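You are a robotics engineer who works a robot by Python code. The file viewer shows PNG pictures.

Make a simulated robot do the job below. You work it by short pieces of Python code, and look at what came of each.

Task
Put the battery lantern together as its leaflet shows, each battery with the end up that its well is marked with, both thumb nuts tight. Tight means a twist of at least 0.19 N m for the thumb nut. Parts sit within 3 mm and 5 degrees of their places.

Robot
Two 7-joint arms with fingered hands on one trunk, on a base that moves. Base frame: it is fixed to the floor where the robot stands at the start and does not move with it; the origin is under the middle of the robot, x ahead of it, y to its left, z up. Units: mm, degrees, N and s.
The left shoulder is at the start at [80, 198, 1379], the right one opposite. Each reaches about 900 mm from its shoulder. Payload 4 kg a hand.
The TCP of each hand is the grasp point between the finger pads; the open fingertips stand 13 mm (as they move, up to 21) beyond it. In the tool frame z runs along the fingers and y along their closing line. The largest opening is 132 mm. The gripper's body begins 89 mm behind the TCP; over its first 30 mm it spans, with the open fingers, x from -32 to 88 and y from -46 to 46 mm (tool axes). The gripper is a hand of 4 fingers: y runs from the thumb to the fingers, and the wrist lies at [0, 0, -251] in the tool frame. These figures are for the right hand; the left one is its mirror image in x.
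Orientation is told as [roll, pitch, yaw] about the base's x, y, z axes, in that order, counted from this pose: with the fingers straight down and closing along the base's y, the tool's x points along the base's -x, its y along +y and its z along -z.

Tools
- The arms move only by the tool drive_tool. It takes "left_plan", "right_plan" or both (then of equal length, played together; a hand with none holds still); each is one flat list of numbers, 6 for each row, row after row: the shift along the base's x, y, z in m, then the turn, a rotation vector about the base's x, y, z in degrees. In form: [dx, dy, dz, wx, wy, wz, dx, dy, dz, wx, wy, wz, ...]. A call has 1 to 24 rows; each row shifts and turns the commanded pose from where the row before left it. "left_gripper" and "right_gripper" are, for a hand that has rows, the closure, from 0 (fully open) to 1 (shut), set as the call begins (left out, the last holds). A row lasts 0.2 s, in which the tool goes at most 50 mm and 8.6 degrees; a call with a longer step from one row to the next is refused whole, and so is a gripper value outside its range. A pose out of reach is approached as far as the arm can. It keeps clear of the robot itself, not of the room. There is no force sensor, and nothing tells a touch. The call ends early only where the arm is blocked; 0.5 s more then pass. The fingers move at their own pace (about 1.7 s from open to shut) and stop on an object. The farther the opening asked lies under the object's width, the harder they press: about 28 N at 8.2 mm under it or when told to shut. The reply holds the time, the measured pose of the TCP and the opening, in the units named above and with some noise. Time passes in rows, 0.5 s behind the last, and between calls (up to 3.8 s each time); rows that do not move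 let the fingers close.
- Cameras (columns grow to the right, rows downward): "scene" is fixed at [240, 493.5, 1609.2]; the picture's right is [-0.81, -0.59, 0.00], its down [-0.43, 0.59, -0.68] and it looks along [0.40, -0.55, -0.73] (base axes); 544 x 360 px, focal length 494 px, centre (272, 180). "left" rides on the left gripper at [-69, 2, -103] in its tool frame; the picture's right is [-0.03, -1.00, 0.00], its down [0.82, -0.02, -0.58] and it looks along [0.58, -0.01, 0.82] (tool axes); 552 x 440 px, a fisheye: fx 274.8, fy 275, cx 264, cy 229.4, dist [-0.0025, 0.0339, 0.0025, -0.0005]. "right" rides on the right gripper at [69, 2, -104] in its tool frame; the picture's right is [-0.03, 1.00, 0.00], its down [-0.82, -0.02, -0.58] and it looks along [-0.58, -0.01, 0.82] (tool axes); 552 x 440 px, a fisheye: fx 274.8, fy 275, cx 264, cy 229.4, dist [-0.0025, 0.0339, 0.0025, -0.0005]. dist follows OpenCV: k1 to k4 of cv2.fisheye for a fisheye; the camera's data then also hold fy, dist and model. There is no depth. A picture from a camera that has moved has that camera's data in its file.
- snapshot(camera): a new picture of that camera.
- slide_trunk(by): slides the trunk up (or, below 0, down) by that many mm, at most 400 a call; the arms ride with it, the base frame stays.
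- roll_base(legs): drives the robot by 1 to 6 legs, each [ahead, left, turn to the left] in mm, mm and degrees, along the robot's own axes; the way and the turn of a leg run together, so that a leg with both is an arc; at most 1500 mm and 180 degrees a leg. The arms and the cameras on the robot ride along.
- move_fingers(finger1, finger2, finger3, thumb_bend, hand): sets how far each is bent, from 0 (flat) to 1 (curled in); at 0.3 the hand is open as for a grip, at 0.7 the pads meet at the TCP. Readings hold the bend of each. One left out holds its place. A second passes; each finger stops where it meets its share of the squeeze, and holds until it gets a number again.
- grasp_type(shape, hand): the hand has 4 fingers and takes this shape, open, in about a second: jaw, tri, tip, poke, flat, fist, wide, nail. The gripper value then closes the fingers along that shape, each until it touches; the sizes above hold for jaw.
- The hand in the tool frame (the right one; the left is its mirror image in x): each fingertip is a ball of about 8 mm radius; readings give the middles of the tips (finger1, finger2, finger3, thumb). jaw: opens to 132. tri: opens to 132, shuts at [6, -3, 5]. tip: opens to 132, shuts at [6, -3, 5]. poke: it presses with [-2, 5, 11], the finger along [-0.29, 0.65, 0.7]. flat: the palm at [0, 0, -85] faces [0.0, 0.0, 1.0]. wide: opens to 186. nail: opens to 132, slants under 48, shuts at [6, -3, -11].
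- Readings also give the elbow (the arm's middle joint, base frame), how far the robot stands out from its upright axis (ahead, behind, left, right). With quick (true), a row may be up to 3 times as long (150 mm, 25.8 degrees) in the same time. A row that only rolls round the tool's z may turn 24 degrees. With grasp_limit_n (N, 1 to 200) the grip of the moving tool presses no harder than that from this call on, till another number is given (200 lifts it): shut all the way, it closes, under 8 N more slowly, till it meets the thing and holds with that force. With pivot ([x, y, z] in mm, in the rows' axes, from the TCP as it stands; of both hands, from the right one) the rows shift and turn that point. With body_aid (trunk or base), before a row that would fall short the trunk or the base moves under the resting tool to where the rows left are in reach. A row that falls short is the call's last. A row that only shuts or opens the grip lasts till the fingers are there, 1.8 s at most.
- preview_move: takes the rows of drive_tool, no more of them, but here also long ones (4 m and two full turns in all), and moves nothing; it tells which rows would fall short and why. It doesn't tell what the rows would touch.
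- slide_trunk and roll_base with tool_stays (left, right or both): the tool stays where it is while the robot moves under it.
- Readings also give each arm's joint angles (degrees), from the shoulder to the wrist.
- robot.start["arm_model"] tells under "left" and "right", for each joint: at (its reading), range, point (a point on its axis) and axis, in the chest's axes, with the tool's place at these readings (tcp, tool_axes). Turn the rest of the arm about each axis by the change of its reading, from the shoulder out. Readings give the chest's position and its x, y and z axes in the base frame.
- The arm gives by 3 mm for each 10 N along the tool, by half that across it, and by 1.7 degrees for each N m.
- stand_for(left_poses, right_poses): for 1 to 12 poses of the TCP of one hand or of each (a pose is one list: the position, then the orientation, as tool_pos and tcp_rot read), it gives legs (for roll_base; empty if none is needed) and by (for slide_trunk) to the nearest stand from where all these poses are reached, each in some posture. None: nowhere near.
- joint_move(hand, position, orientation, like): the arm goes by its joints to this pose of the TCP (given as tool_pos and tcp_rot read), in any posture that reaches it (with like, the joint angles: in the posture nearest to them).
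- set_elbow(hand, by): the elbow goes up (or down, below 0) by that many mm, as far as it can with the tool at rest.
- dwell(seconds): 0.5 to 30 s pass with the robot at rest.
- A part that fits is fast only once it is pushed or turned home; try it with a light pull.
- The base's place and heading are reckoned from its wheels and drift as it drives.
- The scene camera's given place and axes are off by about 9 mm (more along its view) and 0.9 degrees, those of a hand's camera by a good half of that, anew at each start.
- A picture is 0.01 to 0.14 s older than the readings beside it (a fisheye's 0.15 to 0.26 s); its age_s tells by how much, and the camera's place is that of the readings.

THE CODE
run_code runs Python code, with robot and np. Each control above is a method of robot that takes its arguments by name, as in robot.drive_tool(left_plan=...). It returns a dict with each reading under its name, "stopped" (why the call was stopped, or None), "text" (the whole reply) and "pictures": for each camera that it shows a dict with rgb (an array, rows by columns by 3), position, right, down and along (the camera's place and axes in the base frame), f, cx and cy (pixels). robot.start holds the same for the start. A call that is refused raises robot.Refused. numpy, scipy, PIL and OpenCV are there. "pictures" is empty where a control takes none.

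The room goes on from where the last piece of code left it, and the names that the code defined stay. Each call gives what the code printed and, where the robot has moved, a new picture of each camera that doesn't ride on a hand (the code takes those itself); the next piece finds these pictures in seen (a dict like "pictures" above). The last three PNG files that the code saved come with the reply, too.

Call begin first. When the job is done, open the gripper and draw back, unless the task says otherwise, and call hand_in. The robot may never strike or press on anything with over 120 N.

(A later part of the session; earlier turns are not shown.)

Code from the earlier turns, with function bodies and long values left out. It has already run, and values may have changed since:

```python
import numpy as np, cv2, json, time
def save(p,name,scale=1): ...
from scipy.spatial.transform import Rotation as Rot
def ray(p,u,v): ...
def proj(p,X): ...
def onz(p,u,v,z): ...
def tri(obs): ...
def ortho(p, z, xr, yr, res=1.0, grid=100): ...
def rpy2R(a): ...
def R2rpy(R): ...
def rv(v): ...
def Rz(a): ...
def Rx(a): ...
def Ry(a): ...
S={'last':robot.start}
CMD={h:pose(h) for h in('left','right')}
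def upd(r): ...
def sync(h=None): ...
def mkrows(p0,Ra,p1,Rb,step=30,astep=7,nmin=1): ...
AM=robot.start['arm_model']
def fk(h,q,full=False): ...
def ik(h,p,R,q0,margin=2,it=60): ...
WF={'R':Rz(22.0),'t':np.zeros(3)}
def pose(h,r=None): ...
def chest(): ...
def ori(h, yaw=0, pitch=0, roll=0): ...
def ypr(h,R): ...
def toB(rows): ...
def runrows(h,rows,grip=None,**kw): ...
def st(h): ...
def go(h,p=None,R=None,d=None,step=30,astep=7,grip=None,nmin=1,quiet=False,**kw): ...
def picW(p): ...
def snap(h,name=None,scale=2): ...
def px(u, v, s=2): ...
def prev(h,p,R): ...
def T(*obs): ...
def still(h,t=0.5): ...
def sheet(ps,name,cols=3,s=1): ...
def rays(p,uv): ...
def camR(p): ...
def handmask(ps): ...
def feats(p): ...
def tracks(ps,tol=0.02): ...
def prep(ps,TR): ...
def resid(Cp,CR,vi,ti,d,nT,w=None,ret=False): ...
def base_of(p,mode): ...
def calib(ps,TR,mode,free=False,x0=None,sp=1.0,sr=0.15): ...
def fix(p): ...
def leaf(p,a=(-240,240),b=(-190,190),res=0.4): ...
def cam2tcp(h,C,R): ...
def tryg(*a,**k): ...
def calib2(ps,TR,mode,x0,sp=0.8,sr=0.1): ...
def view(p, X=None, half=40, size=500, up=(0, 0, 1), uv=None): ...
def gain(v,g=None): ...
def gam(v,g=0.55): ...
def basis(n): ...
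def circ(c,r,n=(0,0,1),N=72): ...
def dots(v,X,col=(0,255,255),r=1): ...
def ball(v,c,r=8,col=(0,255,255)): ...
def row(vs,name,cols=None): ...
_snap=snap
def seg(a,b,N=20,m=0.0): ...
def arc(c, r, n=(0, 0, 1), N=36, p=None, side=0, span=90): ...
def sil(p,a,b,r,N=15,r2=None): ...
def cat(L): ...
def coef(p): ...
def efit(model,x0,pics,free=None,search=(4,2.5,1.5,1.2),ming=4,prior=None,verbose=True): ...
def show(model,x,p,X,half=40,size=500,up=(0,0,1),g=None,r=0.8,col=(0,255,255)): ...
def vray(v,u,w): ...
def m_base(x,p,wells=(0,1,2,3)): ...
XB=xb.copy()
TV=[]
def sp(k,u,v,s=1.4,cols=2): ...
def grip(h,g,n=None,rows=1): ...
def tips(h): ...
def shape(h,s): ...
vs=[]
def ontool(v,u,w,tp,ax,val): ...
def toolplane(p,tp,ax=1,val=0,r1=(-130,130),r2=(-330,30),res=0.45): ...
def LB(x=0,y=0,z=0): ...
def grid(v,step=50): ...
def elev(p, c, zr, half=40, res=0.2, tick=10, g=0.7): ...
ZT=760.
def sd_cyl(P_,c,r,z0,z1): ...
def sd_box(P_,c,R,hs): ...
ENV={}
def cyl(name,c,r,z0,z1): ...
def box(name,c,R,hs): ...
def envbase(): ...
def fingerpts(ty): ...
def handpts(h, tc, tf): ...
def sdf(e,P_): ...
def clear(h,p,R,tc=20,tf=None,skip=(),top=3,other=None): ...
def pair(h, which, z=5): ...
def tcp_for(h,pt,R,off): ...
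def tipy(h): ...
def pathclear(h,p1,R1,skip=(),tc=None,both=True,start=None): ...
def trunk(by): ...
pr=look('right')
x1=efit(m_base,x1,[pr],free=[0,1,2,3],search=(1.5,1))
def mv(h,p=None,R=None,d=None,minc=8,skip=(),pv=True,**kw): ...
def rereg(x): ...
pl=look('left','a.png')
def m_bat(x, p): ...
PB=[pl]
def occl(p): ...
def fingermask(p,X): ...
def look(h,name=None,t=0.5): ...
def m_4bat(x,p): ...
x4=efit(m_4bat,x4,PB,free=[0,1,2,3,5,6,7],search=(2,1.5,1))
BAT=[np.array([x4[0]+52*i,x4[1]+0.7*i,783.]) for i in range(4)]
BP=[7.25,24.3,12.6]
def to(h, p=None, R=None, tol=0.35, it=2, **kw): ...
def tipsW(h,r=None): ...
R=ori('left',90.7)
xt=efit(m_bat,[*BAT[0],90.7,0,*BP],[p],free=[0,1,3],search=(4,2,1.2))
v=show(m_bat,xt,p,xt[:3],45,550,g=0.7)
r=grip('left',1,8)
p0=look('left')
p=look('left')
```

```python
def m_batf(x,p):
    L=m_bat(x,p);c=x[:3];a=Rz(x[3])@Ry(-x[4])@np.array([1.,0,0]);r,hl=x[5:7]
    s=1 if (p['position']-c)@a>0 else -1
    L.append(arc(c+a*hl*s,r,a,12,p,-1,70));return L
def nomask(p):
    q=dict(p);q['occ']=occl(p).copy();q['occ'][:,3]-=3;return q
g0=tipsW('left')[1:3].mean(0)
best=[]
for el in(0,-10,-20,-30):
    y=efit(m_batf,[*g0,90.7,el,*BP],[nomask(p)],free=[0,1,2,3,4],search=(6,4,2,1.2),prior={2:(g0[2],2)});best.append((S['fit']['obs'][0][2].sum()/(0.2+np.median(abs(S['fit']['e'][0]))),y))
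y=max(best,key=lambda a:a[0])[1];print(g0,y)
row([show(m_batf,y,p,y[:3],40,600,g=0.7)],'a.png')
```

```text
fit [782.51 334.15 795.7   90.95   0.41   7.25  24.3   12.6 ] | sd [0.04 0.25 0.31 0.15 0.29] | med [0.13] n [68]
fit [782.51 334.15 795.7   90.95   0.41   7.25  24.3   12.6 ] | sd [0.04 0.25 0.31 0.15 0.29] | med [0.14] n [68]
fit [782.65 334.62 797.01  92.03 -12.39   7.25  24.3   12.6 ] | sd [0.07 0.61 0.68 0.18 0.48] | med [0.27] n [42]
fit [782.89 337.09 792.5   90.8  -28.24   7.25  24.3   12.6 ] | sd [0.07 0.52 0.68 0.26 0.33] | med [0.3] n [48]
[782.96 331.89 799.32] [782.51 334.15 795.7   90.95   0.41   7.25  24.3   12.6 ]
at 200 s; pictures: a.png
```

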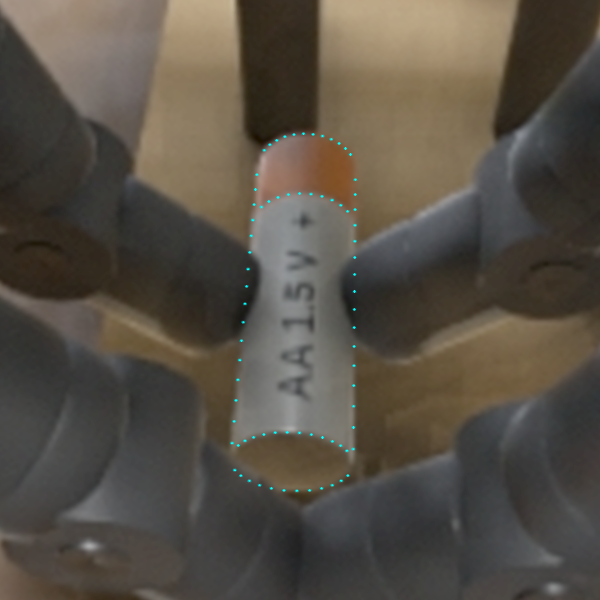

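```python
del ENV['bat0']
HELD={'left':None,'right':None}
_handpts=handpts
def clear(h,p,R,tc=20,tf=None,skip=(),top=3,other=None):
    R=np.array(R,float)
    if R.shape!=(3,3): R=ori(h,*np.atleast_1d(R))
    Pn,lab=handpts(h,tc,tc if tf is None else tf);n0=len(Pn)
    if HELD[h] is not None and 'held' not in skip: Pn=np.vstack([Pn,HELD[h]]);lab=np.r_[lab,['held']*len(HELD[h])]
    W=Pn[:,:3]@R.T+p;out=[]
    for k,e in ENV.items():
        if k in skip: continue
        d=sdf(e,W)-Pn[:,3];i=d.argmin();out.append((round(float(d[i]),1),k,str(lab[i])))
    if other is not None:
        h2='left' if h=='right' else 'right';p2,R2,tc2,tf2=other;Pm,lab2=handpts(h2,tc2,tf2)
        if HELD[h2] is not None and 'held2' not in skip: Pm=np.vstack([Pm,HELD[h2]]);lab2=np.r_[lab2,['held']*len(HELD[h2])]
        W2=Pm[:,:3]@R2.T+p2
        D=np.linalg.norm(W[:,None]-W2[None],axis=2)-Pn[:,3,None]-Pm[None,:,3];i,j=np.unravel_index(D.argmin(),D.shape);out.append((round(float(D[i,j]),1),h2+':'+str(lab2[j]),str(lab[i])))
    return sorted(out)[:top]
def axis(y): return Rz(y[3])@Ry(-y[4])@np.array([1.,0,0])
def inhand(p,y):
    t,R=p['tcp'];return R.T@(y[:3]-t),R.T@axis(y)
def rodspheres(c,a,hl,r,N=7): return np.array([[*(c+a*s),r] for s in np.linspace(-hl+r*0.5,hl-r*0.5,N)])
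IH={'left':inhand(p,y)};print(IH)
HELD['left']=rodspheres(*IH['left'],25,7.3)
def reach(h,p,R):
    R=np.array(R,float)
    if R.shape!=(3,3): R=ori(h,*np.atleast_1d(R))
    c_,CR=chest();q=np.array(S['last'][h+'_joint angles']);p0,Ra=pose(h);w=Rot.from_matrix(R@Ra.T).as_rotvec(degrees=True)
    for s in(0.25,0.5,0.75,1): q,e=ik(h,CR.T@(p0+(np.array(p)-p0)*s-c_),CR.T@rv(w*s)@Ra,q,margin=0.5)
    return np.round(q).astype(int).tolist(),round(e,1)
mv('left',d=[0,0,50],minc=1,step=15);mv('left',[740,310,980],[90,0])
RL=ori('left',-90,45);RR=ori('right',-90,-45)
for c_ in([700,290,860],[700,290,900],[720,300,940]):
    tl=tcp_for('left',c_,RL,IH['left'][0]);top=np.array([0,-1,1])/2**.5
    tr=tcp_for('right',c_+top*19,RR,pair('right','cam'))
    print(tl,tr,clear('left',tl,RL,7,13),clear('right',tr,RR,22,other=(tl,RL,7,13),skip=['held2']),reach('right',tr,RR))
```

```text
{'left': (array([20.18, -1.04,  8.34]), array([ 1.  , -0.01, -0.  ]))}
left pos [784.53 314.57 852.7 ] ypr [90.5  0.4 -0.2] err [-1.07 -0.74 -2.5 ] open 1.1 q [-12, -4, 30, 82, 126, 138, 139] t 201.2
left pos [738.78 310.87 978.5 ] ypr [89.9  0.4 -0.1] err [-1.22  0.87 -1.5 ] open 1.1 q [-14, -26, 69, 75, 105, 163, 120] t 202.7
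[698.96 310.17 851.63] [700.   260.3  864.24] [(27.2, 'slv0', 'body'), (40.9, 'base', 'camfing'), (40.9, 'rod0', 'body')] [(6.2, 'left:farfing', 'camfing'), (12.2, 'leaflet', 'farfing'), (51.6, 'tube', 'farfing')] ([-22, 15, -26, 121, 164, 126, 164], np.float64(63.4))
[698.96 310.17 891.63] [700.   260.3  904.24] [(38.2, 'slv0', 'camfing'), (49.9, 'tieR', 'farfing'), (54.6, 'rod0', 'camera')] [(6.2, 'left:farfing', 'camfing'), (24.2, 'leaflet', 'farfing'), (78.6, 'tube', 'farfing')] ([-20, 3, -2, 118, 164, 135, 161], np.float64(54.0))
[718.96 320.17 931.63] [720.   270.3  944.24] [(46.5, 'slv0', 'camfing'), (60.2, 'rod0', 'camera'), (70.9, 'slv1', 'camfing')] [(6.2, 'left:farfing', 'camfing'), (30.0, 'leaflet', 'farfing'), (100.0, 'tieR', 'camfing')] ([-19, 7, -1, 118, 164, 139, 162], np.float64(42.3))
at 203 s; pictures: scene
```

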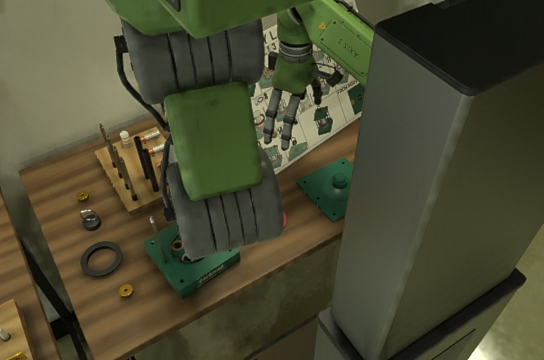

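```python
def wrap(a): return (a+180)%360-180
def sang(w,a,b):
    a=a-w*np.sum(a*w,-1,keepdims=True);b=b-w*np.sum(b*w,-1,keepdims=True)
    return np.degrees(np.arctan2(np.sum(np.cross(a,b)*w,-1),np.sum(a*b,-1)))
def rotm(w,deg):
    t=np.radians(np.atleast_1d(deg))[:,None,None];K=np.array([[0,-w[2],w[1]],[w[2],0,-w[0]],[-w[1],w[0],0]])
    return np.eye(3)+np.sin(t)*K+(1-np.cos(t))*(K@K)
GEO={}
for h in AM:
    q0=np.array(AM[h]['at']);q0[0]=0;p_,R_,pts,axs=fk(h,q0,True);GEO[h]=(q0,p_,R_,pts,axs/np.linalg.norm(axs,axis=1)[:,None])
def iks(h,p,R,branch=1,ch=None):
    q0,p_,R_,pts,ax=GEO[h];c_=chest()[0] if ch is None else ch;CR=chest()[1]
    p=CR.T@(np.array(p,float)-c_);R=CR.T@R
    w=p+R@(R_.T@(pts[5]-p_));d=w-pts[1];az=np.degrees(np.arctan2(d[1],d[0]));j1=az*np.sign(ax[0][2])
    cz=lambda v:complex(v[0],v[2]);l1=cz(pts[2]-pts[1]);l2=cz(pts[3]-pts[2]);l3=cz(pts[5]-pts[3]);tg=complex(np.hypot(d[0],d[1]),d[2])
    s=np.arange(-140,60,2.);e=tg-l3*np.exp(1j*np.radians(s));D=abs(e);cs=(D**2-abs(l1)**2-abs(l2)**2)/(2*abs(l1)*abs(l2));ok=abs(cs)<1
    s=s[ok];e=e[ok];cs=cs[ok];out=[]
    if not len(s): return np.zeros((0,7)),np.zeros(0)
    for sg in(1,-1):
        b=sg*np.arccos(cs);a=np.angle(e)-np.angle(abs(l1)+abs(l2)*np.exp(1j*b))
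        d2=wrap(np.degrees(a-np.angle(l1)));d3=wrap(np.degrees(b-np.angle(l2/l1)));d4=wrap(s-d2-d3)
        Rw=np.transpose(rotm(ax[0],j1)@rotm(ax[1],s),(0,2,1))@R@R_.T
        u=Rw@ax[6];c5=u@ax[4];k1=(ax[4]@ax[5])*(ax[5]@ax[6]);k2=np.sqrt((1-(ax[4]@ax[5])**2)*(1-(ax[5]@ax[6])**2));cc=(c5-k1)/k2
        ph=sang(ax[5],ax[6],ax[4]);res=[]
        for s6 in(1,-1):
            d6=ph+s6*np.degrees(np.arccos(np.clip(cc,-1,1)));R6=rotm(ax[5],d6);d5=sang(ax[4],R6@ax[6],u)
            R7=np.transpose(rotm(ax[4],d5)@R6,(0,2,1))@Rw;d7=sang(ax[6],ax[5][None],R7@ax[5])
            q=wrap(q0+np.stack([np.full_like(s,j1),d2,d3,d4,d5,d6,d7],1));out.append(q[(abs(cc)<=1)&(np.sign(q[:,5])==branch)])
    q=np.vstack(out);rg=np.array(AM[h]['range']);m=np.minimum(q-rg[:,0],rg[:,1]-q).min(1)
    m=np.minimum(m,(25-168*np.sin(np.radians(-q[:,1]))*np.sin(np.radians(q[:,0]))*(q[:,1]<0))/1.0)
    return q,m
def best(h,p,R,branch=1,ch=None):
    R=np.array(R,float)
    if R.shape!=(3,3): R=ori(h,*np.atleast_1d(R))
    q,m=iks(h,p,R,branch,ch)
    if not len(m): return -99,None
    i=m.argmax();return round(float(m[i]),1),np.round(q[i]).astype(int).tolist()
t0=time.time();print(best('left',*pose('left')),S['last']['left_joint angles'],best('right',*pose('right')),S['last']['right_joint angles'],best('left',*pose('left'),-1),time.time()-t0)
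# handover search: u = direction of the battery's top end
def frameR(h,z,cam):
    z=z/np.linalg.norm(z);x=cam-z*(cam@z);x/=np.linalg.norm(x)
    if h=='left': x=-x
    return np.stack([x,np.cross(z,x),z],1)
rng=np.random.default_rng(1);res=[]
for k in range(6000):
    c_=rng.uniform([620,200,850],[780,420,1020]);u=rng.normal(size=3);u/=np.linalg.norm(u)
    if u[2]<0.3: continue
    zl=np.cross(u,rng.normal(size=3));zl/=np.linalg.norm(zl)
    RR=frameR('right',-u,-zl);tr=tcp_for('right',c_+u*19,RR,pair('right','cam'));mr=best('right',tr,RR)
    if mr[0]<3: continue
    RL=frameR('left',zl,-u);tl=tcp_for('left',c_,RL,pair('left','far',8));ml=best('left',tl,RL)
    RL2=frameR('left',zl,u);ml2=best('left',tcp_for('left',c_,RL2,pair('left','cam',8)),RL2)
    if min(ml[0],ml2[0])<0: continue
    res.append((min(mr[0],ml[0],ml2[0]),c_.round(),u.round(2),zl.round(2),mr,ml,ml2[1][6],clear('right',tr,RR,22,other=(tl,RL,7,13),skip=['held2'],top=1),clear('left',tl,RL,7,13,top=1)))
res.sort(key=lambda a:-a[0])
for a in res[:12]: print(a)
print(time.time()-t0)
```

```text
(13.9, [-15, -33, 81, 65, 118, 150, 132]) [-14.8, -26.6, 69.4, 75.3, 105.6, 163.6, 120.4] (13.2, [-26, -50, 74, 90, 118, 151, 23]) [-25.7, -46.7, 69.3, 93.5, 113.0, 156.2, 18.6] (13.9, [-15, -33, 81, 65, 61, -150, 76]) 0.016495943069458008
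(30.1, array([686., 388., 927.]), array([ 0.01, -0.93,  0.36]), array([0.75, 0.24, 0.62]), (30.1, [-23, -31, 60, 56, -134, 79, 31]), (34.1, [-31, -15, 9, 40, -9, 130, 135]), -45, [(4.3, 'left:farfing', 'camfing')], [(-54.0, 'table', 'wrist')])
(28.9, array([672., 204., 921.]), array([-0.47, -0.07,  0.88]), array([ 0.68, -0.67,  0.31]), (28.9, [-47, -37, 40, 114, 125, 114, 136]), (36.7, [-10, -29, 12, 67, -58, 79, -107]), 73, [(4.3, 'left:farfing', 'camfing')], [(-21.8, 'base', 'wrist')])
(28.2, array([718., 400., 913.]), array([ 0.11, -0.91,  0.39]), array([0.74, 0.34, 0.58]), (28.2, [-22, -17, 65, 32, -136, 85, 23]), (29.0, [-29, -7, 3, 37, -4, 128, 136]), -44, [(4.3, 'left:farfing', 'camfing')], [(-57.7, 'table', 'wrist')])
(27.7, array([644., 237., 926.]), array([-0.37, -0.18,  0.91]), array([ 0.82, -0.52,  0.23]), (29.8, [-48, -32, 35, 117, 130, 120, 124]), (27.8, [-31, -38, 6, 82, -18, 63, -126]), 54, [(4.3, 'left:farfing', 'camfing')], [(-6.6, 'base', 'camera')])
(26.8, array([694., 273., 944.]), array([-0.54,  0.37,  0.75]), array([ 0.67, -0.36,  0.65]), (26.8, [-66, -20, 68, 56, 86, 137, 122]), (31.9, [-16, -12, 11, 34, -51, 121, -121]), 59, [(4.3, 'left:farfing', 'camfing')], [(-62.3, 'base', 'wrist')])
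(25.8, array([717., 303., 985.]), array([-0.71,  0.32,  0.63]), array([ 0.53, -0.36,  0.77]), (31.7, [-70, -15, 60, 63, 78, 132, 126]), (25.8, [-3, -6, 13, 31, -71, 135, -129]), 51, [(4.3, 'left:farfing', 'camfing')], [(-62.8, 'base', 'wrist')])
(25.5, array([770., 324., 891.]), array([ 0.08, -0.93,  0.36]), array([0.99, 0.12, 0.08]), (25.5, [-9, -4, 50, 28, -139, 97, 42]), (34.3, [-37, -28, 8, 79, 40, 64, 136]), -44, [(-38.3, 'leaflet', 'wrist')], [(-18.4, 'tieR', 'wrist')])
(25.2, array([741., 203., 902.]), array([-0.14,  0.41,  0.9 ]), array([ 0.86, -0.4 ,  0.31]), (25.2, [-43, -10, 70, 38, 104, 138, 104]), (42.9, [-39, -23, 21, 47, -7, 75, -104]), 76, [(4.3, 'left:farfing', 'camfing')], [(-34.5, 'base', 'wrist')])
(25.0, array([752., 254., 859.]), array([-0.27,  0.69,  0.68]), array([ 0.87,  0.47, -0.13]), (25.0, [-56, 38, 6, 34, 91, 135, 63]), (33.3, [-64, -12, 33, 41, 64, 107, -139]), 39, [(4.3, 'left:farfing', 'camfing')], [(-3.4, 'leaflet', 'camfing')])
(25.0, array([672., 305., 855.]), array([-0.55,  0.59,  0.58]), array([ 0.44,  0.8 , -0.4 ]), (25.0, [-75, 24, 20, 32, 84, 135, 41]), (25.4, [-61, -16, 55, 28, 74, 138, -147]), 33, [(-7.6, 'tieL', 'wrist')], [(37.0, 'leaflet', 'camera')])
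(25.0, array([760., 292., 889.]), array([-0.72,  0.59,  0.36]), array([ 0.61,  0.79, -0.08]), (25.0, [-69, 29, 11, 32, 73, 124, 66]), (25.0, [-56, 5, 28, 28, 55, 131, -128]), 52, [(-6.0, 'tieL', 'wrist')], [(-17.7, 'leaflet', 'camera')])
(25.0, array([666., 414., 870.]), array([-0.23,  0.3 ,  0.93]), array([0.97, 0.04, 0.23]), (25.0, [-66, 25, 35, 29, 117, 125, 110]), (28.3, [-2, -37, 16, 57, -18, 80, -98]), 83, [(4.3, 'left:farfing', 'camfing')], [(-27.2, 'table', 'camera')])
12.752057313919067
at 203 s; pictures: none, as the robot has not moved
```

```python
rng=np.random.default_rng(2);res=[];t0=time.time()
for k in range(40000):
    c_=rng.uniform([620,230,850],[780,450,1000]);u=rng.normal(size=3);u/=np.linalg.norm(u)
    if u[2]<0.4: continue
    zl=np.cross(u,rng.normal(size=3));zl/=np.linalg.norm(zl)
    if zl[2]>-0.15: continue
    RL=frameR('left',zl,-u);tl=tcp_for('left',c_,RL,pair('left','far',8));ml=best('left',tl,RL)
    if ml[0]<5 or ml[1][4]<30: continue
    RL2=frameR('left',zl,u);ml2=best('left',tcp_for('left',c_,RL2,pair('left','cam',8)),RL2)
    RR=frameR('right',-u,-zl);tr=tcp_for('right',c_+u*19,RR,pair('right','cam'));mr=best('right',tr,RR)
    if min(mr[0],ml2[0])<3: continue
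    a=clear('right',tr,RR,22,top=1);b=clear('left',tl,RL,7,13,top=1)
    if min(a[0][0],b[0][0])<20: continue
    res.append((min(mr[0],ml[0],ml2[0]),c_.round(),u.round(2),zl.round(2),mr,ml,ml2[1][6],a,b))
res.sort(key=lambda a:-a[0])
for a in res[:12]: print(a)
print(len(res),time.time()-t0)
```

```text
(23.9, array([713., 375., 916.]), array([0.09, 0.27, 0.96]), array([ 0.45,  0.85, -0.29]), (24.6, [-53, 39, 27, 27, 122, 138, 27]), (23.9, [-51, -22, 41, 61, 58, 140, 146]), -22, [(26.7, 'slv0', 'farfing')], [(40.5, 'tieR', 'body')])
(21.7, array([759., 256., 879.]), array([0.51, 0.09, 0.85]), array([ 0.86,  0.03, -0.52]), (21.7, [-28, 57, -4, 25, 138, 138, 63]), (26.1, [-49, -25, 1, 111, 108, 66, 146]), -32, [(20.9, 'leaflet', 'camfing')], [(34.3, 'leaflet', 'farfing')])
(21.0, array([779., 311., 948.]), array([ 0.39, -0.11,  0.91]), array([ 0.84,  0.44, -0.31]), (21.0, [-29, 38, 32, 25, 142, 143, 42]), (38.3, [-52, -28, 25, 92, 79, 96, 132]), -48, [(58.3, 'leaflet', 'camfing')], [(57.1, 'tieR', 'camera')])
(20.5, array([704., 298., 906.]), array([ 0.41, -0.08,  0.91]), array([ 0.65,  0.73, -0.23]), (20.5, [-34, 14, 54, 23, 144, 141, 26]), (29.5, [-65, -27, 61, 33, 62, 135, 137]), -43, [(66.3, 'leaflet', 'body')], [(45.4, 'tieR', 'camfing')])
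(20.0, array([734., 276., 926.]), array([0.12, 0.22, 0.97]), array([ 0.69,  0.68, -0.24]), (20.0, [-42, 13, 61, 22, 119, 142, 30]), (26.0, [-63, -7, 17, 74, 57, 133, 146]), -21, [(63.4, 'leaflet', 'camfing')], [(27.5, 'leaflet', 'camfing')])
(19.7, array([773., 305., 912.]), array([ 0.31, -0.19,  0.93]), array([ 0.82,  0.56, -0.15]), (19.7, [-29, 27, 27, 46, 144, 142, 36]), (33.1, [-56, -14, 14, 78, 65, 107, 139]), -39, [(43.3, 'leaflet', 'body')], [(48.9, 'leaflet', 'farfing')])
(19.5, array([688., 266., 875.]), array([0.46, 0.07, 0.88]), array([ 0.74,  0.53, -0.42]), (19.5, [-34, 17, 47, 22, 135, 144, 36]), (35.7, [-71, -17, 17, 84, 72, 128, 135]), -37, [(42.2, 'leaflet', 'camfing')], [(54.7, 'tieR', 'camfing')])
(19.4, array([660., 282., 866.]), array([0.3 , 0.29, 0.91]), array([ 0.63,  0.66, -0.41]), (19.4, [-46, 15, 50, 21, 125, 143, 34]), (22.7, [-72, -21, 35, 63, 67, 141, 148]), -19, [(40.1, 'tieR', 'camfing')], [(43.4, 'tieR', 'farfing')])
(19.2, array([714., 385., 946.]), array([0.34, 0.18, 0.92]), array([ 0.38,  0.87, -0.31]), (19.2, [-47, 56, 8, 26, 130, 145, 16]), (23.0, [-49, -34, 68, 43, 60, 141, 132]), -48, [(43.9, 'rod0', 'farfing')], [(37.4, 'tieR', 'body')])
(19.2, array([715., 277., 944.]), array([ 0.32, -0.07,  0.95]), array([ 0.8 ,  0.55, -0.23]), (19.2, [-32, 6, 69, 23, 137, 145, 35]), (38.2, [-68, -27, 35, 76, 61, 126, 131]), -49, [(49.8, 'leaflet', 'camfing')], [(57.5, 'tieR', 'camfing')])
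(19.0, array([696., 325., 851.]), array([-0.31,  0.53,  0.79]), array([ 0.59,  0.76, -0.28]), (25.0, [-65, 30, 20, 32, 101, 131, 48]), (19.0, [-61, -19, 56, 23, 72, 126, -153]), 19, [(32.8, 'tieR', 'camera')], [(28.1, 'leaflet', 'camera')])
(18.9, array([725., 376., 998.]), array([-0.23,  0.33,  0.91]), array([ 0.45,  0.87, -0.21]), (19.0, [-60, 26, 52, 24, 99, 145, 21]), (18.9, [-50, -27, 54, 61, 46, 145, 150]), -21, [(100.7, 'rod0', 'farfing')], [(68.2, 'leaflet', 'camera')])
177 26.809224843978882
at 203 s; pictures: none, as the robot has not moved
```

```python
mv('left',[740,400,990],[0,0]);mv('right',[700,10,990],[0,0])
trunk(80)
upd(robot.roll_base(legs=[[-200,0,0]]));sync();print(chest()[0]);st('left');st('right')
def fkW(h,q):
    p,R=fk(h,q);c_,CR=chest();return c_+CR@p,CR@R
for h,j7 in(('left',40),('right',40)):
    for q in([0,-35,70,60,125,120,j7],[0,-35,70,60,100,80,j7+10],[0,-35,70,60,90,35,j7+20],[0,-35,70,60,90,-35,j7+20],[0,-35,70,60,70,-80,j7-20],[0,-35,70,60,55,-125,j7-60]):
        p,R=fkW(h,q);print(h,q,p,ypr(h,R),clear(h,p,R,74 if h=='right' else 13,top=1))
```

```text
left pos [739.03 399.94 987.6 ] ypr [-0.1 -0.  -0.2] err [-0.97 -0.06 -2.4 ] open 1.1 q [0, -38, 87, 64, 118, 150, 27] t 206.2
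right pos [698.86  10.33 991.2 ] ypr [-0.   0.4  0.2] err [-1.14  0.33  1.2 ] open 131.9 q [-1, -44, 81, 81, 108, 161, 19] t 207.7
chest [ 319.33  200.39 1426.6 ]
[ 116.25  199.56 1426.7 ]
left pos [ 536.48  399.43 1054.3 ] ypr [ 0.1  0.1 -0.2] err [0. 0. 0.] open 1.1 q [0, -37, 87, 65, 116, 151, 26] t 211.3
right pos [ 497.32   10.22 1056.9 ] ypr [0.1 0.4 0. ] err [0. 0. 0.] open 131.9 q [-1, -45, 83, 79, 108, 160, 20] t 211.3
left [0, -35, 70, 60, 125, 120, 40] [521.88 458.9  919.88] [-6.97 -4.04 13.59] [(6.8, 'tieL', 'held')]
left [0, -35, 70, 60, 100, 80, 50] [ 637.78  593.92 1046.81] [-27.64   1.48  62.28] [(117.7, 'tieL', 'farfing')]
left [0, -35, 70, 60, 90, 35, 60] [ 749.78  523.51 1163.33] [-60.11 -10.75  89.91] [(182.3, 'tieL', 'wrist')]
left [0, -35, 70, 60, 90, -35, 60] [ 750.38  273.71 1163.34] [-119.76  -49.25   89.86] [(136.1, 'leaflet', 'held')]
left [0, -35, 70, 60, 70, -80, 20] [ 641.46  227.57 1014.86] [ 81.25 -45.56 -32.28] [(92.4, 'tieR', 'farfing')]
left [0, -35, 70, 60, 55, -125, -20] [508.35 350.19 917.96] [24.13 -9.47 -7.79] [(38.0, 'tieR', 'farfing')]
right [0, -35, 70, 60, 125, 120, 40] [523.07 -57.69 919.88] [  7.25  -4.05 -13.59] [(62.9, 'glass', 'farfing')]
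right [0, -35, 70, 60, 100, 80, 50] [ 639.58 -192.09 1046.68] [ 27.92   1.48 -62.28] [(111.8, 'glass', 'camfing')]
right [0, -35, 70, 60, 90, 35, 60] [ 751.17 -121.21 1163.12] [ 60.38 -10.75 -89.91] [(128.4, 'leaflet', 'farfing')]
right [0, -35, 70, 60, 90, -35, 60] [ 750.55  128.43 1163.15] [120.02 -49.25 -89.87] [(91.0, 'leaflet', 'farfing')]
right [0, -35, 70, 60, 70, -80, 20] [ 641.47  173.98 1014.79] [-80.96 -45.57  32.29] [(94.7, 'leaflet', 'farfing')]
right [0, -35, 70, 60, 55, -125, -20] [509.    50.76 917.94] [-23.85  -9.47   7.79] [(97.8, 'plateknob', 'farfing')]
at 211 s; pictures: scene
```

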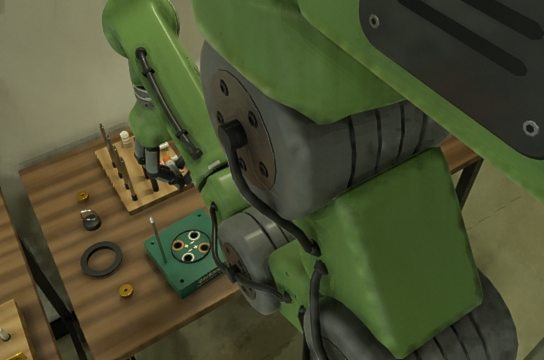

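```python
def jmove(h,q,minc=40):
    q=np.array(q,float);q0=np.array(S['last'][h+'_joint angles']);h2='left' if h=='right' else 'right'
    c=min(clear(h,*fkW(h,q0+(q-q0)*s),*tipy(h),other=(*pose(h2),*tipy(h2)),top=1)[0] for s in np.linspace(0.1,1,10))
    if c[0]<minc: raise RuntimeError(str(c))
    p,R=fkW(h,q)
    r=upd(robot.joint_move(hand=h,position=[float(x) for x in WF['R'].T@(p-WF['t'])],orientation=[float(x) for x in R2rpy(WF['R'].T@R)],like=[float(x) for x in q]));sync(h);print(c);st(h)
    return r
A=[0,-37,87,65]
for w in([100,95,45],[90,35,60],[90,-35,60],[75,-95,20],[62,-150,-28]):
    jmove('left',A+w)
p=look('left');print(tips('left').tolist())
row([gam(view(p,pose('left')[0],45,400),0.7)],'a.png')
```

```text
(103.3, 'tieL', 'held')
left pos [ 645.48  591.44 1188.8 ] ypr [-19.1  17.3  59.7] err [0. 0. 0.] open 1.0 q [0, -36, 85, 66, 100, 95, 44] t 214.0
(258.7, 'wall', 'held')
left pos [ 746.08  525.31 1391.2 ] ypr [-58.2  -0.3 106.8] err [0. 0. 0.] open 1.0 q [0, -36, 86, 65, 91, 35, 58] t 215.9
(245.8, 'wall', 'held')
left pos [ 747.03  273.64 1390.9 ] ypr [-94.6 -55.4 121. ] err [0. 0. 0.] open 1.0 q [0, -36, 87, 65, 88, -34, 62] t 217.9
(168.1, 'right:farfing', 'camfing')
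left pos [ 656.24  219.38 1178.1 ] ypr [ 58.7 -34.5 -49.7] err [0. 0. 0.] open 0.7 q [0, -36, 85, 66, 75, -95, 20] t 219.7
(114.7, 'tieR', 'held')
left pos [ 547.29  398.3  1066.2 ] ypr [ 0.4  1.5 -0.4] err [0. 0. 0.] open 0.0 q [0, -36, 86, 65, 63, -151, -27] t 221.5
[[-17.9, 7.0, 4.3], [18.0, 4.3, 4.1], [18.7, -6.4, 2.9], [-18.3, -4.9, 3.9]]
at 222 s; pictures: scene, a.png
```

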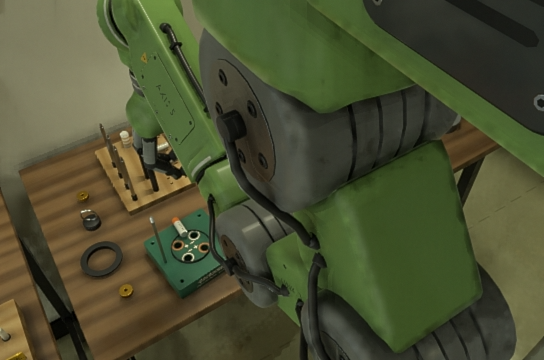

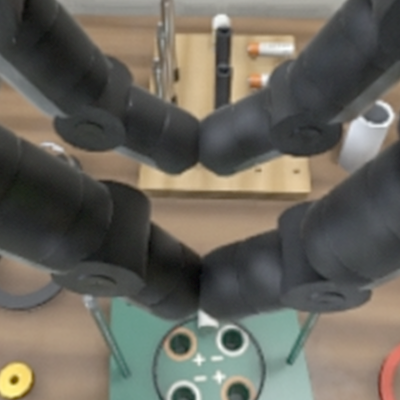

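```python
HELD['left']=None
grip('left',0.3)
p=look('left');ps=snap('scene')
row([gam(view(p,LB(30,0),110,600),0.8),view(ps,LB(30,0),110,600)],'a.png')
```

```text
at 224 s; pictures: scene, a.png
```

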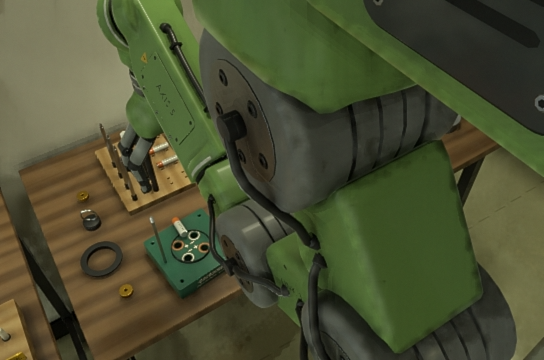

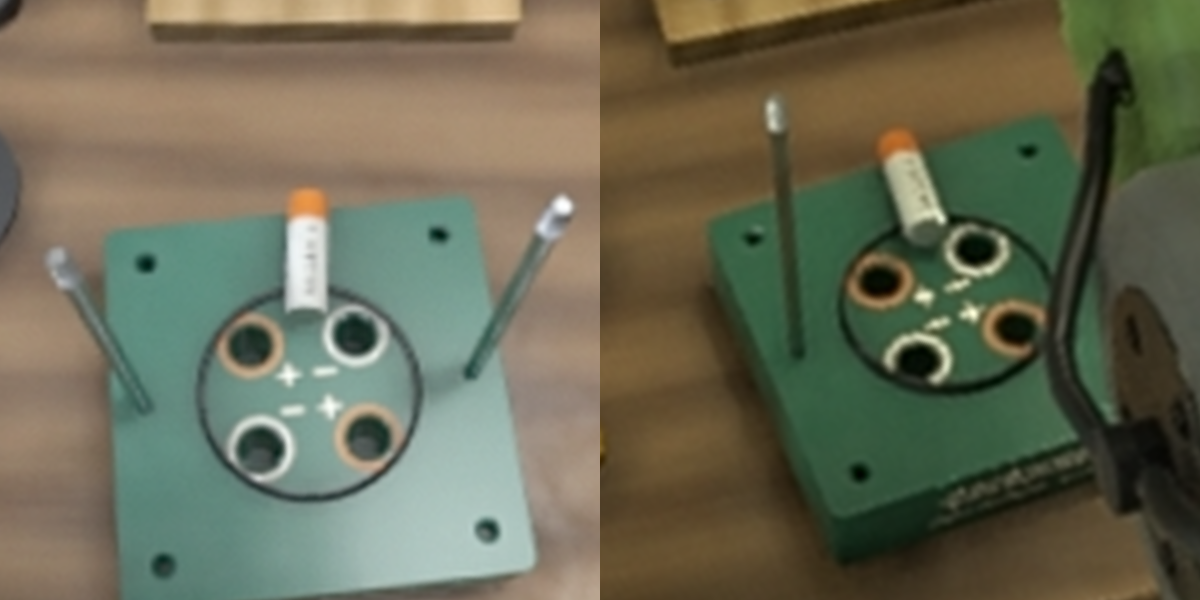

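```python
cyl('batx',LB(50,-3),26,790,816)
mv('left',[560,520,1060],[0,0])
A=[0,-42,83,76]
for w in([100,95,45],[90,35,60],[90,-35,60],[75,-95,20],[68,-156,-28]):
    jmove('right',A+w)
mv('right',[520,40,1050],[0,0])
```

```text
left pos [ 558.79  520.39 1059.7 ] ypr [-0.1 -0.1  0.2] err [-1.21  0.39 -0.3 ] open 91.1 q [18, -25, 82, 56, 62, -150, -46] t 226.1
(195.8, 'glass', 'camfing')
right pos [ 624.66 -188.01 1196.6 ] ypr [ 19.4  18.9 -60.4] err [0. 0. 0.] open 131.9 q [0, -41, 83, 75, 99, 95, 44] t 227.9
(251.5, 'leaflet', 'farfing')
right pos [ 714.01 -121.39 1396.9 ] ypr [  58.7    0.3 -108.9] err [0. 0. 0.] open 131.9 q [0, -40, 81, 78, 92, 35, 56] t 230.3
(258.7, 'wall', 'farfing')
right pos [ 714.31  129.6  1394.  ] ypr [  92.3  -55.4 -124.3] err [0. 0. 0.] open 131.9 q [0, -43, 85, 74, 90, -34, 59] t 232.3
(219.3, 'left:wrist', 'camfing')
right pos [ 629.72  182.78 1182.5 ] ypr [-57.6 -33.5  51.6] err [0. 0. 0.] open 131.9 q [0, -42, 82, 77, 74, -94, 20] t 234.0
(194.4, 'glass', 'farfing')
right pos [ 514.95    8.5  1061.6 ] ypr [5.4 1.2 1.1] err [0. 0. 0.] open 132.0 q [0, -43, 85, 74, 66, -154, -29] t 235.8
right pos [ 522.83   40.26 1050.  ] ypr [ 0.4 -0.  -0.6] err [2.83 0.26 0.  ] open 132.0 q [-7, -41, 85, 69, 62, -151, -20] t 237.4
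at 237 s; pictures: scene
```

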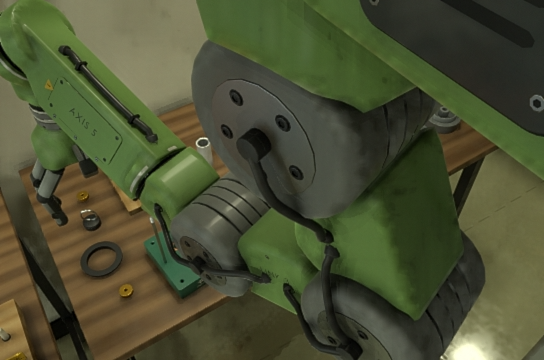

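```python
mv('left',[500,440,1050],[0,0]);mv('right',[470,100,1050],[0,0])
upd(robot.roll_base(legs=[[200,0,0]]));sync();print(chest()[0])
trunk(-80)
mv('left',[655,398,965],[0,0])
pl=look('left')
x1=efit(m_base,XB,[pl],free=[0,1,3],search=(10,6,3,1.5));x1=efit(m_base,x1,[pl],free=[0,1,2,3],search=(1.5,1))
mv('right',[650,230,940],[70,15]);pr=look('right')
x2=efit(m_base,x1,[pr],free=[0,1,3],search=(6,3,1.5));x2=efit(m_base,x2,[pr],free=[0,1,2,3],search=(1.5,1))
row([show(m_base,x1,pl,LB(30,0),90,500),show(m_base,x2,pr,LB(30,0),90,500)],'a.png')
```

```text
Traceback (most recent call last):
  File "code50", line 2, in <module>
    mv('left',[500,440,1050],[0,0]);mv('right',[470,100,1050],[0,0])
    ~~^^^^^^^^^^^^^^^^^^^^^^^^^^^^^
  File "code37", line 12, in mv
    if not t.startswith('every row'): raise RuntimeError('preview: '+t.split('\n')[0])
                                      ^^^^^^^^^^^^^^^^^^^^^^^^^^^^^^^^^^^^^^^^^^^^^^^^
RuntimeError: preview: left hand would fall short: row 2, 3 (row 2: the arm would meet the robot's body; short by 8.0 mm and 0.0 degrees; no clear posture reaches the last pose from here; it does with the base 71.0 mm ahead and 71.0 to the left; it does with the tool turned by [14.0, -6.0, 0.0] degrees about the base axes; with body_aid the robot looks for a place from which the rows are in reach)
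at 237 s; pictures: scene
```

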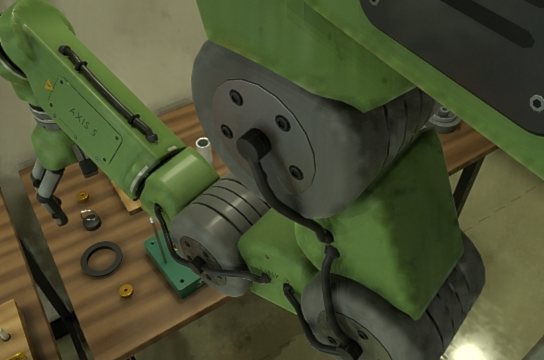

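```python
mv('left',[560,395,1055],[0,0]);mv('left',[505,390,1050],[0,0]);mv('right',[480,100,1050],[0,0])
upd(robot.roll_base(legs=[[200,0,0]]));sync();print(chest()[0])
trunk(-80)
mv('left',[660,390,965],[0,0])
pl=look('left')
x1=efit(m_base,XB,[pl],free=[0,1,3],search=(10,6,3,1.5));x1=efit(m_base,x1,[pl],free=[0,1,2,3],search=(1.5,1))
mv('right',[650,230,940],[70,15]);pr=look('right')
x2=efit(m_base,x1,[pr],free=[0,1,3],search=(6,3,1.5));x2=efit(m_base,x2,[pr],free=[0,1,2,3],search=(1.5,1))
row([show(m_base,x1,pl,LB(30,0),90,500),show(m_base,x2,pr,LB(30,0),90,500)],'a.png')
```

```text
left pos [ 558.12  395.77 1055.  ] ypr [-0.1 -0.2  0.3] err [-1.88  0.77  0.  ] open 91.1 q [0, -34, 89, 56, 58, -146, -31] t 239.5
left pos [ 504.31  390.96 1050.7 ] ypr [-0.1 -0.1  0.3] err [-0.69  0.96  0.7 ] open 91.1 q [-1, -49, 91, 71, 60, -148, -28] t 240.5
right pos [ 483.51  100.2  1051.4 ] ypr [ 0.4 -0.  -0.6] err [3.51 0.2  1.4 ] open 132.0 q [-19, -49, 90, 73, 61, -150, -8] t 242.2
[ 319.53  201.76 1425.  ]
chest [ 315.94  201.83 1347.9 ]
left pos [660.22 390.   966.  ] ypr [-0.1 -0.1 -0.1] err [ 0.22 -0.    1.  ] open 91.1 q [-2, -57, 87, 84, 64, -152, -24] t 247.7
fit [582.19 396.55 796.5    7.08  19.    11.57   8.47  55.     3.54  70.  ] | sd [0.04 0.04 0.07] | med [0.21] n [259]
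fit [582.19 396.55 796.53   7.08  19.    11.57   8.47  55.     3.54  70.  ] | sd [0.05 0.05 0.29 0.08] | med [0.2] n [256]
right pos [651.35 232.29 938.9 ] ypr [70.2 14.9  0. ] err [ 1.35  2.29 -1.1 ] open 132.0 q [-35, -37, 62, 93, 58, -133, -72] t 250.8
fit [583.34 396.69 796.53   7.11  19.    11.57   8.47  55.     3.54  70.  ] | sd [0.05 0.06 0.06] | med [0.19] n [291]
fit [583.33 396.77 796.46   7.11  19.    11.57   8.47  55.     3.54  70.  ] | sd [0.07 0.26 0.24 0.07] | med [0.18] n [282]
at 251 s; pictures: scene, a.png
```

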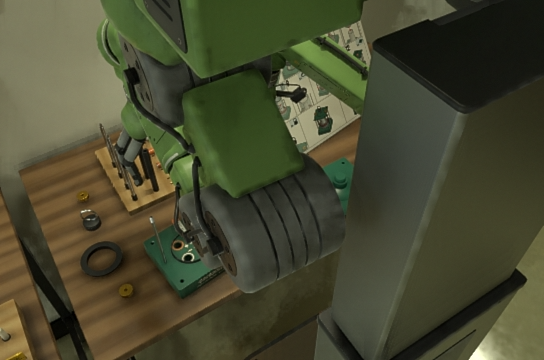

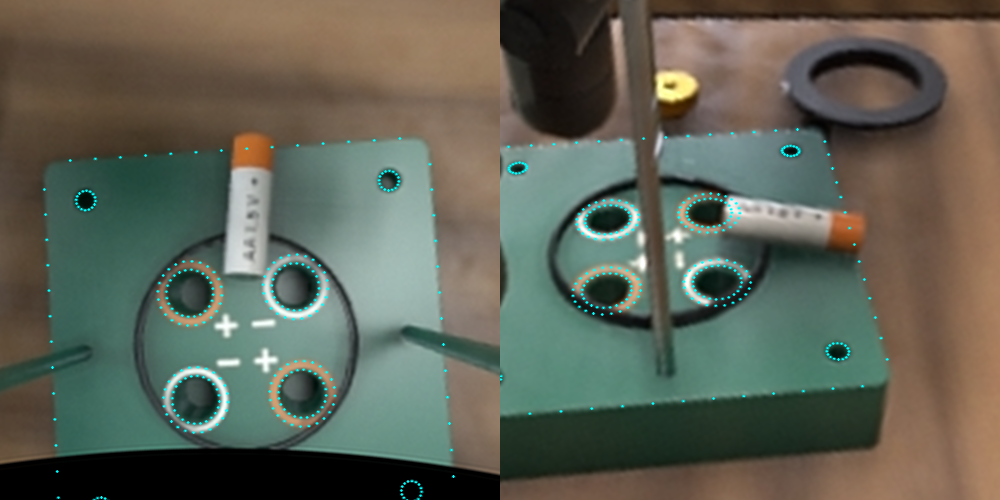

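```python
def shifted(p,A,t):
    q={k:v for k,v in p.items() if k!='occ'};q['position']=A@p['position']+t
    for k in('right','down','along'): q[k]=A@p[k]
    q['tcp']=(A@p['tcp'][0]+t,A@p['tcp'][1])
    if 'oth' in p: q['oth']=(p['oth'][0],(A@p['oth'][1][0]+t,A@p['oth'][1][1]),p['oth'][2])
    return q
def anchor(p,model=None,search=(4,2,1.2),free=(0,1,2),x0=None,verbose=True):
    # returns the picture moved so that the base sits at XB; q['bias'] = seen - XB
    x=efit(model or m_base,XB if x0 is None else x0,[p],free=free,search=search,prior={2:(XB[2],1.0)},verbose=False)
    A=Rz(XB[3]-x[3]);q=shifted(p,A,XB[:3]-A@x[:3]);q['bias']=x[:3]-XB[:3]
    o=S['fit']['obs'][0]
    if verbose: print(p['cam'],'bias',q['bias'],'yaw',round(x[3]-XB[3],2),'n',o[3].sum(),'med',np.median(abs(S['fit']['e'][0][o[3]])).round(2))
    return q
ql=anchor(pl,x0=x1,free=(0,1,2,3));qr=anchor(pr,x0=x2,free=(0,1,2,3))
rereg((x1+x2)/2)
y=efit(m_bat,[*LB(49,-6,9),0,-8,*BP],[ql,qr],free=[0,1,2,3,4],search=(6,4,2,1.2))
row([show(m_bat,y,q,y[:3],40,400) for q in(ql,qr)],'a.png')
```

```text
left bias [-3.62  3.06 -0.03] yaw 0.17 n 258 med 0.21
right bias [-2.47  3.26 -0.04] yaw 0.21 n 283 med 0.17
fit [632.91 394.72 807.4    0.1   -9.82   7.25  24.3   12.6 ] | sd [0.07 0.09 0.18 0.33 0.45] | med [0.14, 0.2] n [66, 55]
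at 251 s; pictures: a.png
```

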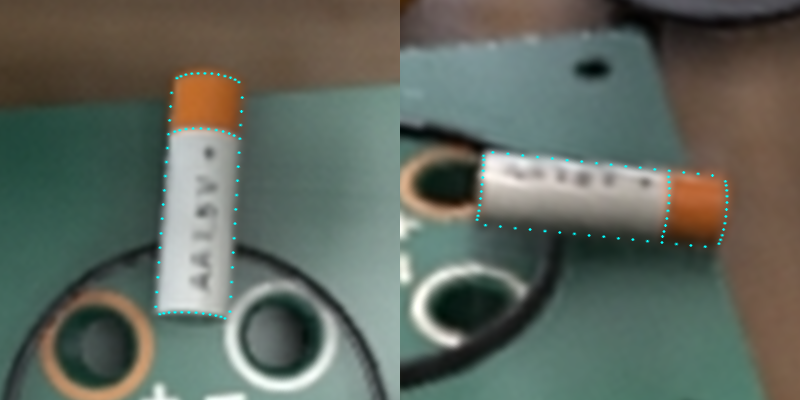

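```python
del ENV['batx']
yb=y.copy();ab=axis(yb);gp=yb[:3]+1.5*ab
R=ori('left',0,-9.8)
grip('left',0.84)
mv('right',[650,215,900],[75,30])
mv('left',tcp_for('left',gp+[0,0,170],R,pair('left','cam')),R)
to('left',tcp_for('left',gp+[0,0,18],R,pair('left','cam')),R,minc=5)
pl=look('left');pr=look('right',t=0)
ql=anchor(pl);qr=anchor(pr)
y=efit(m_bat,yb,[ql,qr],free=[0,1,2,3,4],search=(3,2,1.2))
TW=tipsW('left')-ql['bias'];print(TW)
vs=[show(m_bat,y,q,y[:3]+[0,0,10],45,500,g=0.7) for q in(ql,qr)]
for v in vs:
    for c_ in TW: ball(v,c_,8,(255,0,255))
row(vs,'a.png')
```

```text
right pos [649.82 216.31 901.1 ] ypr [74.9 30.3  0.1] err [-0.18  1.31  1.1 ] open 132.0 q [-22, -40, 44, 105, 58, -109, -102] t 254.4
Traceback (most recent call last):
  File "code53", line 7, in <module>
    mv('left',tcp_for('left',gp+[0,0,170],R,pair('left','cam')),R)
    ~~^^^^^^^^^^^^^^^^^^^^^^^^^^^^^^^^^^^^^^^^^^^^^^^^^^^^^^^^^^^^
  File "code37", line 12, in mv
    if not t.startswith('every row'): raise RuntimeError('preview: '+t.split('\n')[0])
                                      ^^^^^^^^^^^^^^^^^^^^^^^^^^^^^^^^^^^^^^^^^^^^^^^^
RuntimeError: preview: left hand would fall short: row 2 (row 2: joint 3, 6 at its end (1 is at the shoulder); short by 7.0 mm and 3.0 degrees; the last pose is in reach with the trunk moved by 50.0 mm; with body_aid the robot looks for a place from which the rows are in reach)
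at 254 s; pictures: scene
```

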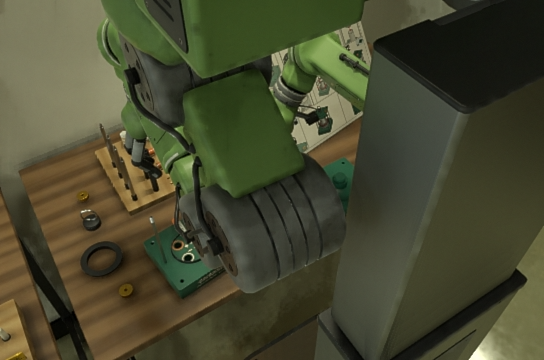

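```python
mv('left',tcp_for('left',gp+[0,0,100],R,pair('left','cam')),R)
to('left',tcp_for('left',gp+[0,0,18],R,pair('left','cam')),R,minc=5)
pl=look('left');pr=look('right',t=0)
ql=anchor(pl);qr=anchor(pr)
y=efit(m_bat,yb,[ql,qr],free=[0,1,2,3,4],search=(3,2,1.2))
TW=tipsW('left')-ql['bias'];print(TW)
vs=[show(m_bat,y,q,y[:3]+[0,0,10],45,500,g=0.7) for q in(ql,qr)]
for v in vs:
    for c_ in TW: ball(v,c_,8,(255,0,255))
row(vs,'a.png')
```

```text
left pos [654.59 392.59 909.  ] ypr [ 0.2 -9.9  0. ] err [ 1.61 -2.14 -0.  ] open 19.6 q [0, -50, 84, 70, 64, -152, -25] t 255.4
left pos [653.47 395.37 828.4 ] ypr [-0.2 -9.7  0. ] err [0.49 0.65 1.4 ] open 19.6 q [0, -40, 63, 74, 51, -136, -38] t 257.1
left bias [-0.16  0.31 -0.85] yaw 0.0 n 177 med 0.43
right bias [ 0.47 -2.01  0.83] yaw 0.0 n 251 med 0.27
fit [633.16 394.6  807.24  -0.27  -9.72   7.25  24.3   12.6 ] | sd [0.05 0.04 0.11 0.18 0.29] | med [0.13, 0.25] n [64, 58]
[[634.66 377.22 826.59]
 [670.47 377.59 820.06]
 [670.79 412.99 820.64]
 [634.66 414.12 827.62]]
at 258 s; pictures: scene, a.png
```

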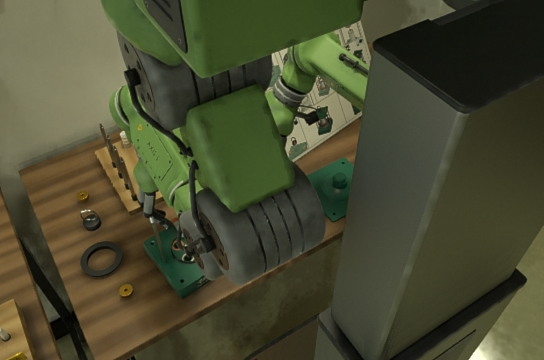

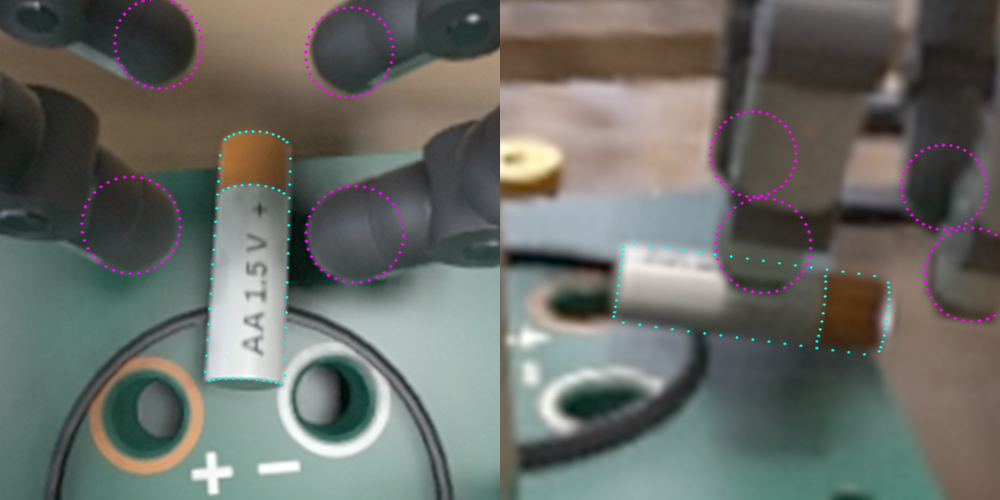

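```python
yb=y.copy();gp=yb[:3]+1.5*axis(yb)
d=gp-TW[[0,3]].mean(0)+[0,0,-0.5];print(d)
to('left',pose('left')[0]+d,R,minc=0,step=7)
r=grip('left',1,4);print(r['left_opening'],tips('left').tolist(),r['time_s'])
go('left',d=[0,0,4],step=4)
def batcheck(h,y0,obs=None,t=0.5,free=(0,1,2,3,4)):
    p=look(h,t=t);pics=[nomask(p)]
    y=efit(m_batf,y0,pics,free=free,search=(4,2,1.2),verbose=False)
    T_=tips(h);c_,a_=inhand(p,y);k=np.abs(T_[:,0]-c_[0])<18
    print('t',S['last']['time_s'],'in hand',c_,a_,'tips',T_[k].tolist(),'med',np.median(abs(S['fit']['e'][0][S['fit']['obs'][0][3]])).round(2),S['fit']['obs'][0][3].sum())
    return p,y
y=yb+[0,0,4,0,0,0,0,0];ps=[]
for k in range(4):
    p,y=batcheck('left',y,t=0.5 if k==0 else 6);ps.append((p,y))
pr=look('right',t=0)
row([show(m_batf,ps[0][1],ps[0][0],y[:3],35,400,g=0.7),show(m_batf,y,p,y[:3],35,400,g=0.7),show(m_batf,y,pr,y[:3],35,400,g=0.7)],'a.png')
```

```text
[ -0.02  -1.08 -20.62]
left pos [652.97 392.05 808.3 ] ypr [ 0.1 -9.9 -0.2] err [-0.41 -2.43  0.42] open 19.7 q [0, -38, 59, 73, 48, -131, -41] t 259.4
7.3 [[-17.8, 13.0, 5.3], [17.4, 10.3, 5.9], [18.0, -9.8, 5.9], [-18.7, -15.1, 5.9]] 260.1
left pos [653.27 393.46 810.9 ] ypr [ 0.1 -9.9 -0.3] err [-0.11 -1.02 -0.98] open 6.5 q [0, -38, 60, 73, 49, -132, -40] t 260.7
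t 261.2 in hand [-18.73  -0.45   4.15] [ 1.   -0.01 -0.02] tips [[-18.8, 13.6, 5.6], [-17.8, -12.9, 4.8]] med 0.22 72
t 267.2 in hand [-18.73  -0.44   4.12] [ 1.   -0.01 -0.02] tips [[-18.8, 13.6, 5.6], [-17.8, -12.9, 4.8]] med 0.24 72
t 273.2 in hand [-18.68  -0.22   4.56] [ 1.   -0.01 -0.02] tips [[-17.4, 12.8, 6.0], [-17.8, -12.9, 4.8]] med 0.14 71
t 279.2 in hand [-18.69  -0.75   4.48] [ 1.   -0.01 -0.02] tips [[-18.5, 12.4, 5.2], [-17.8, -12.9, 4.8]] med 0.15 71
at 279 s; pictures: scene, a.png
```

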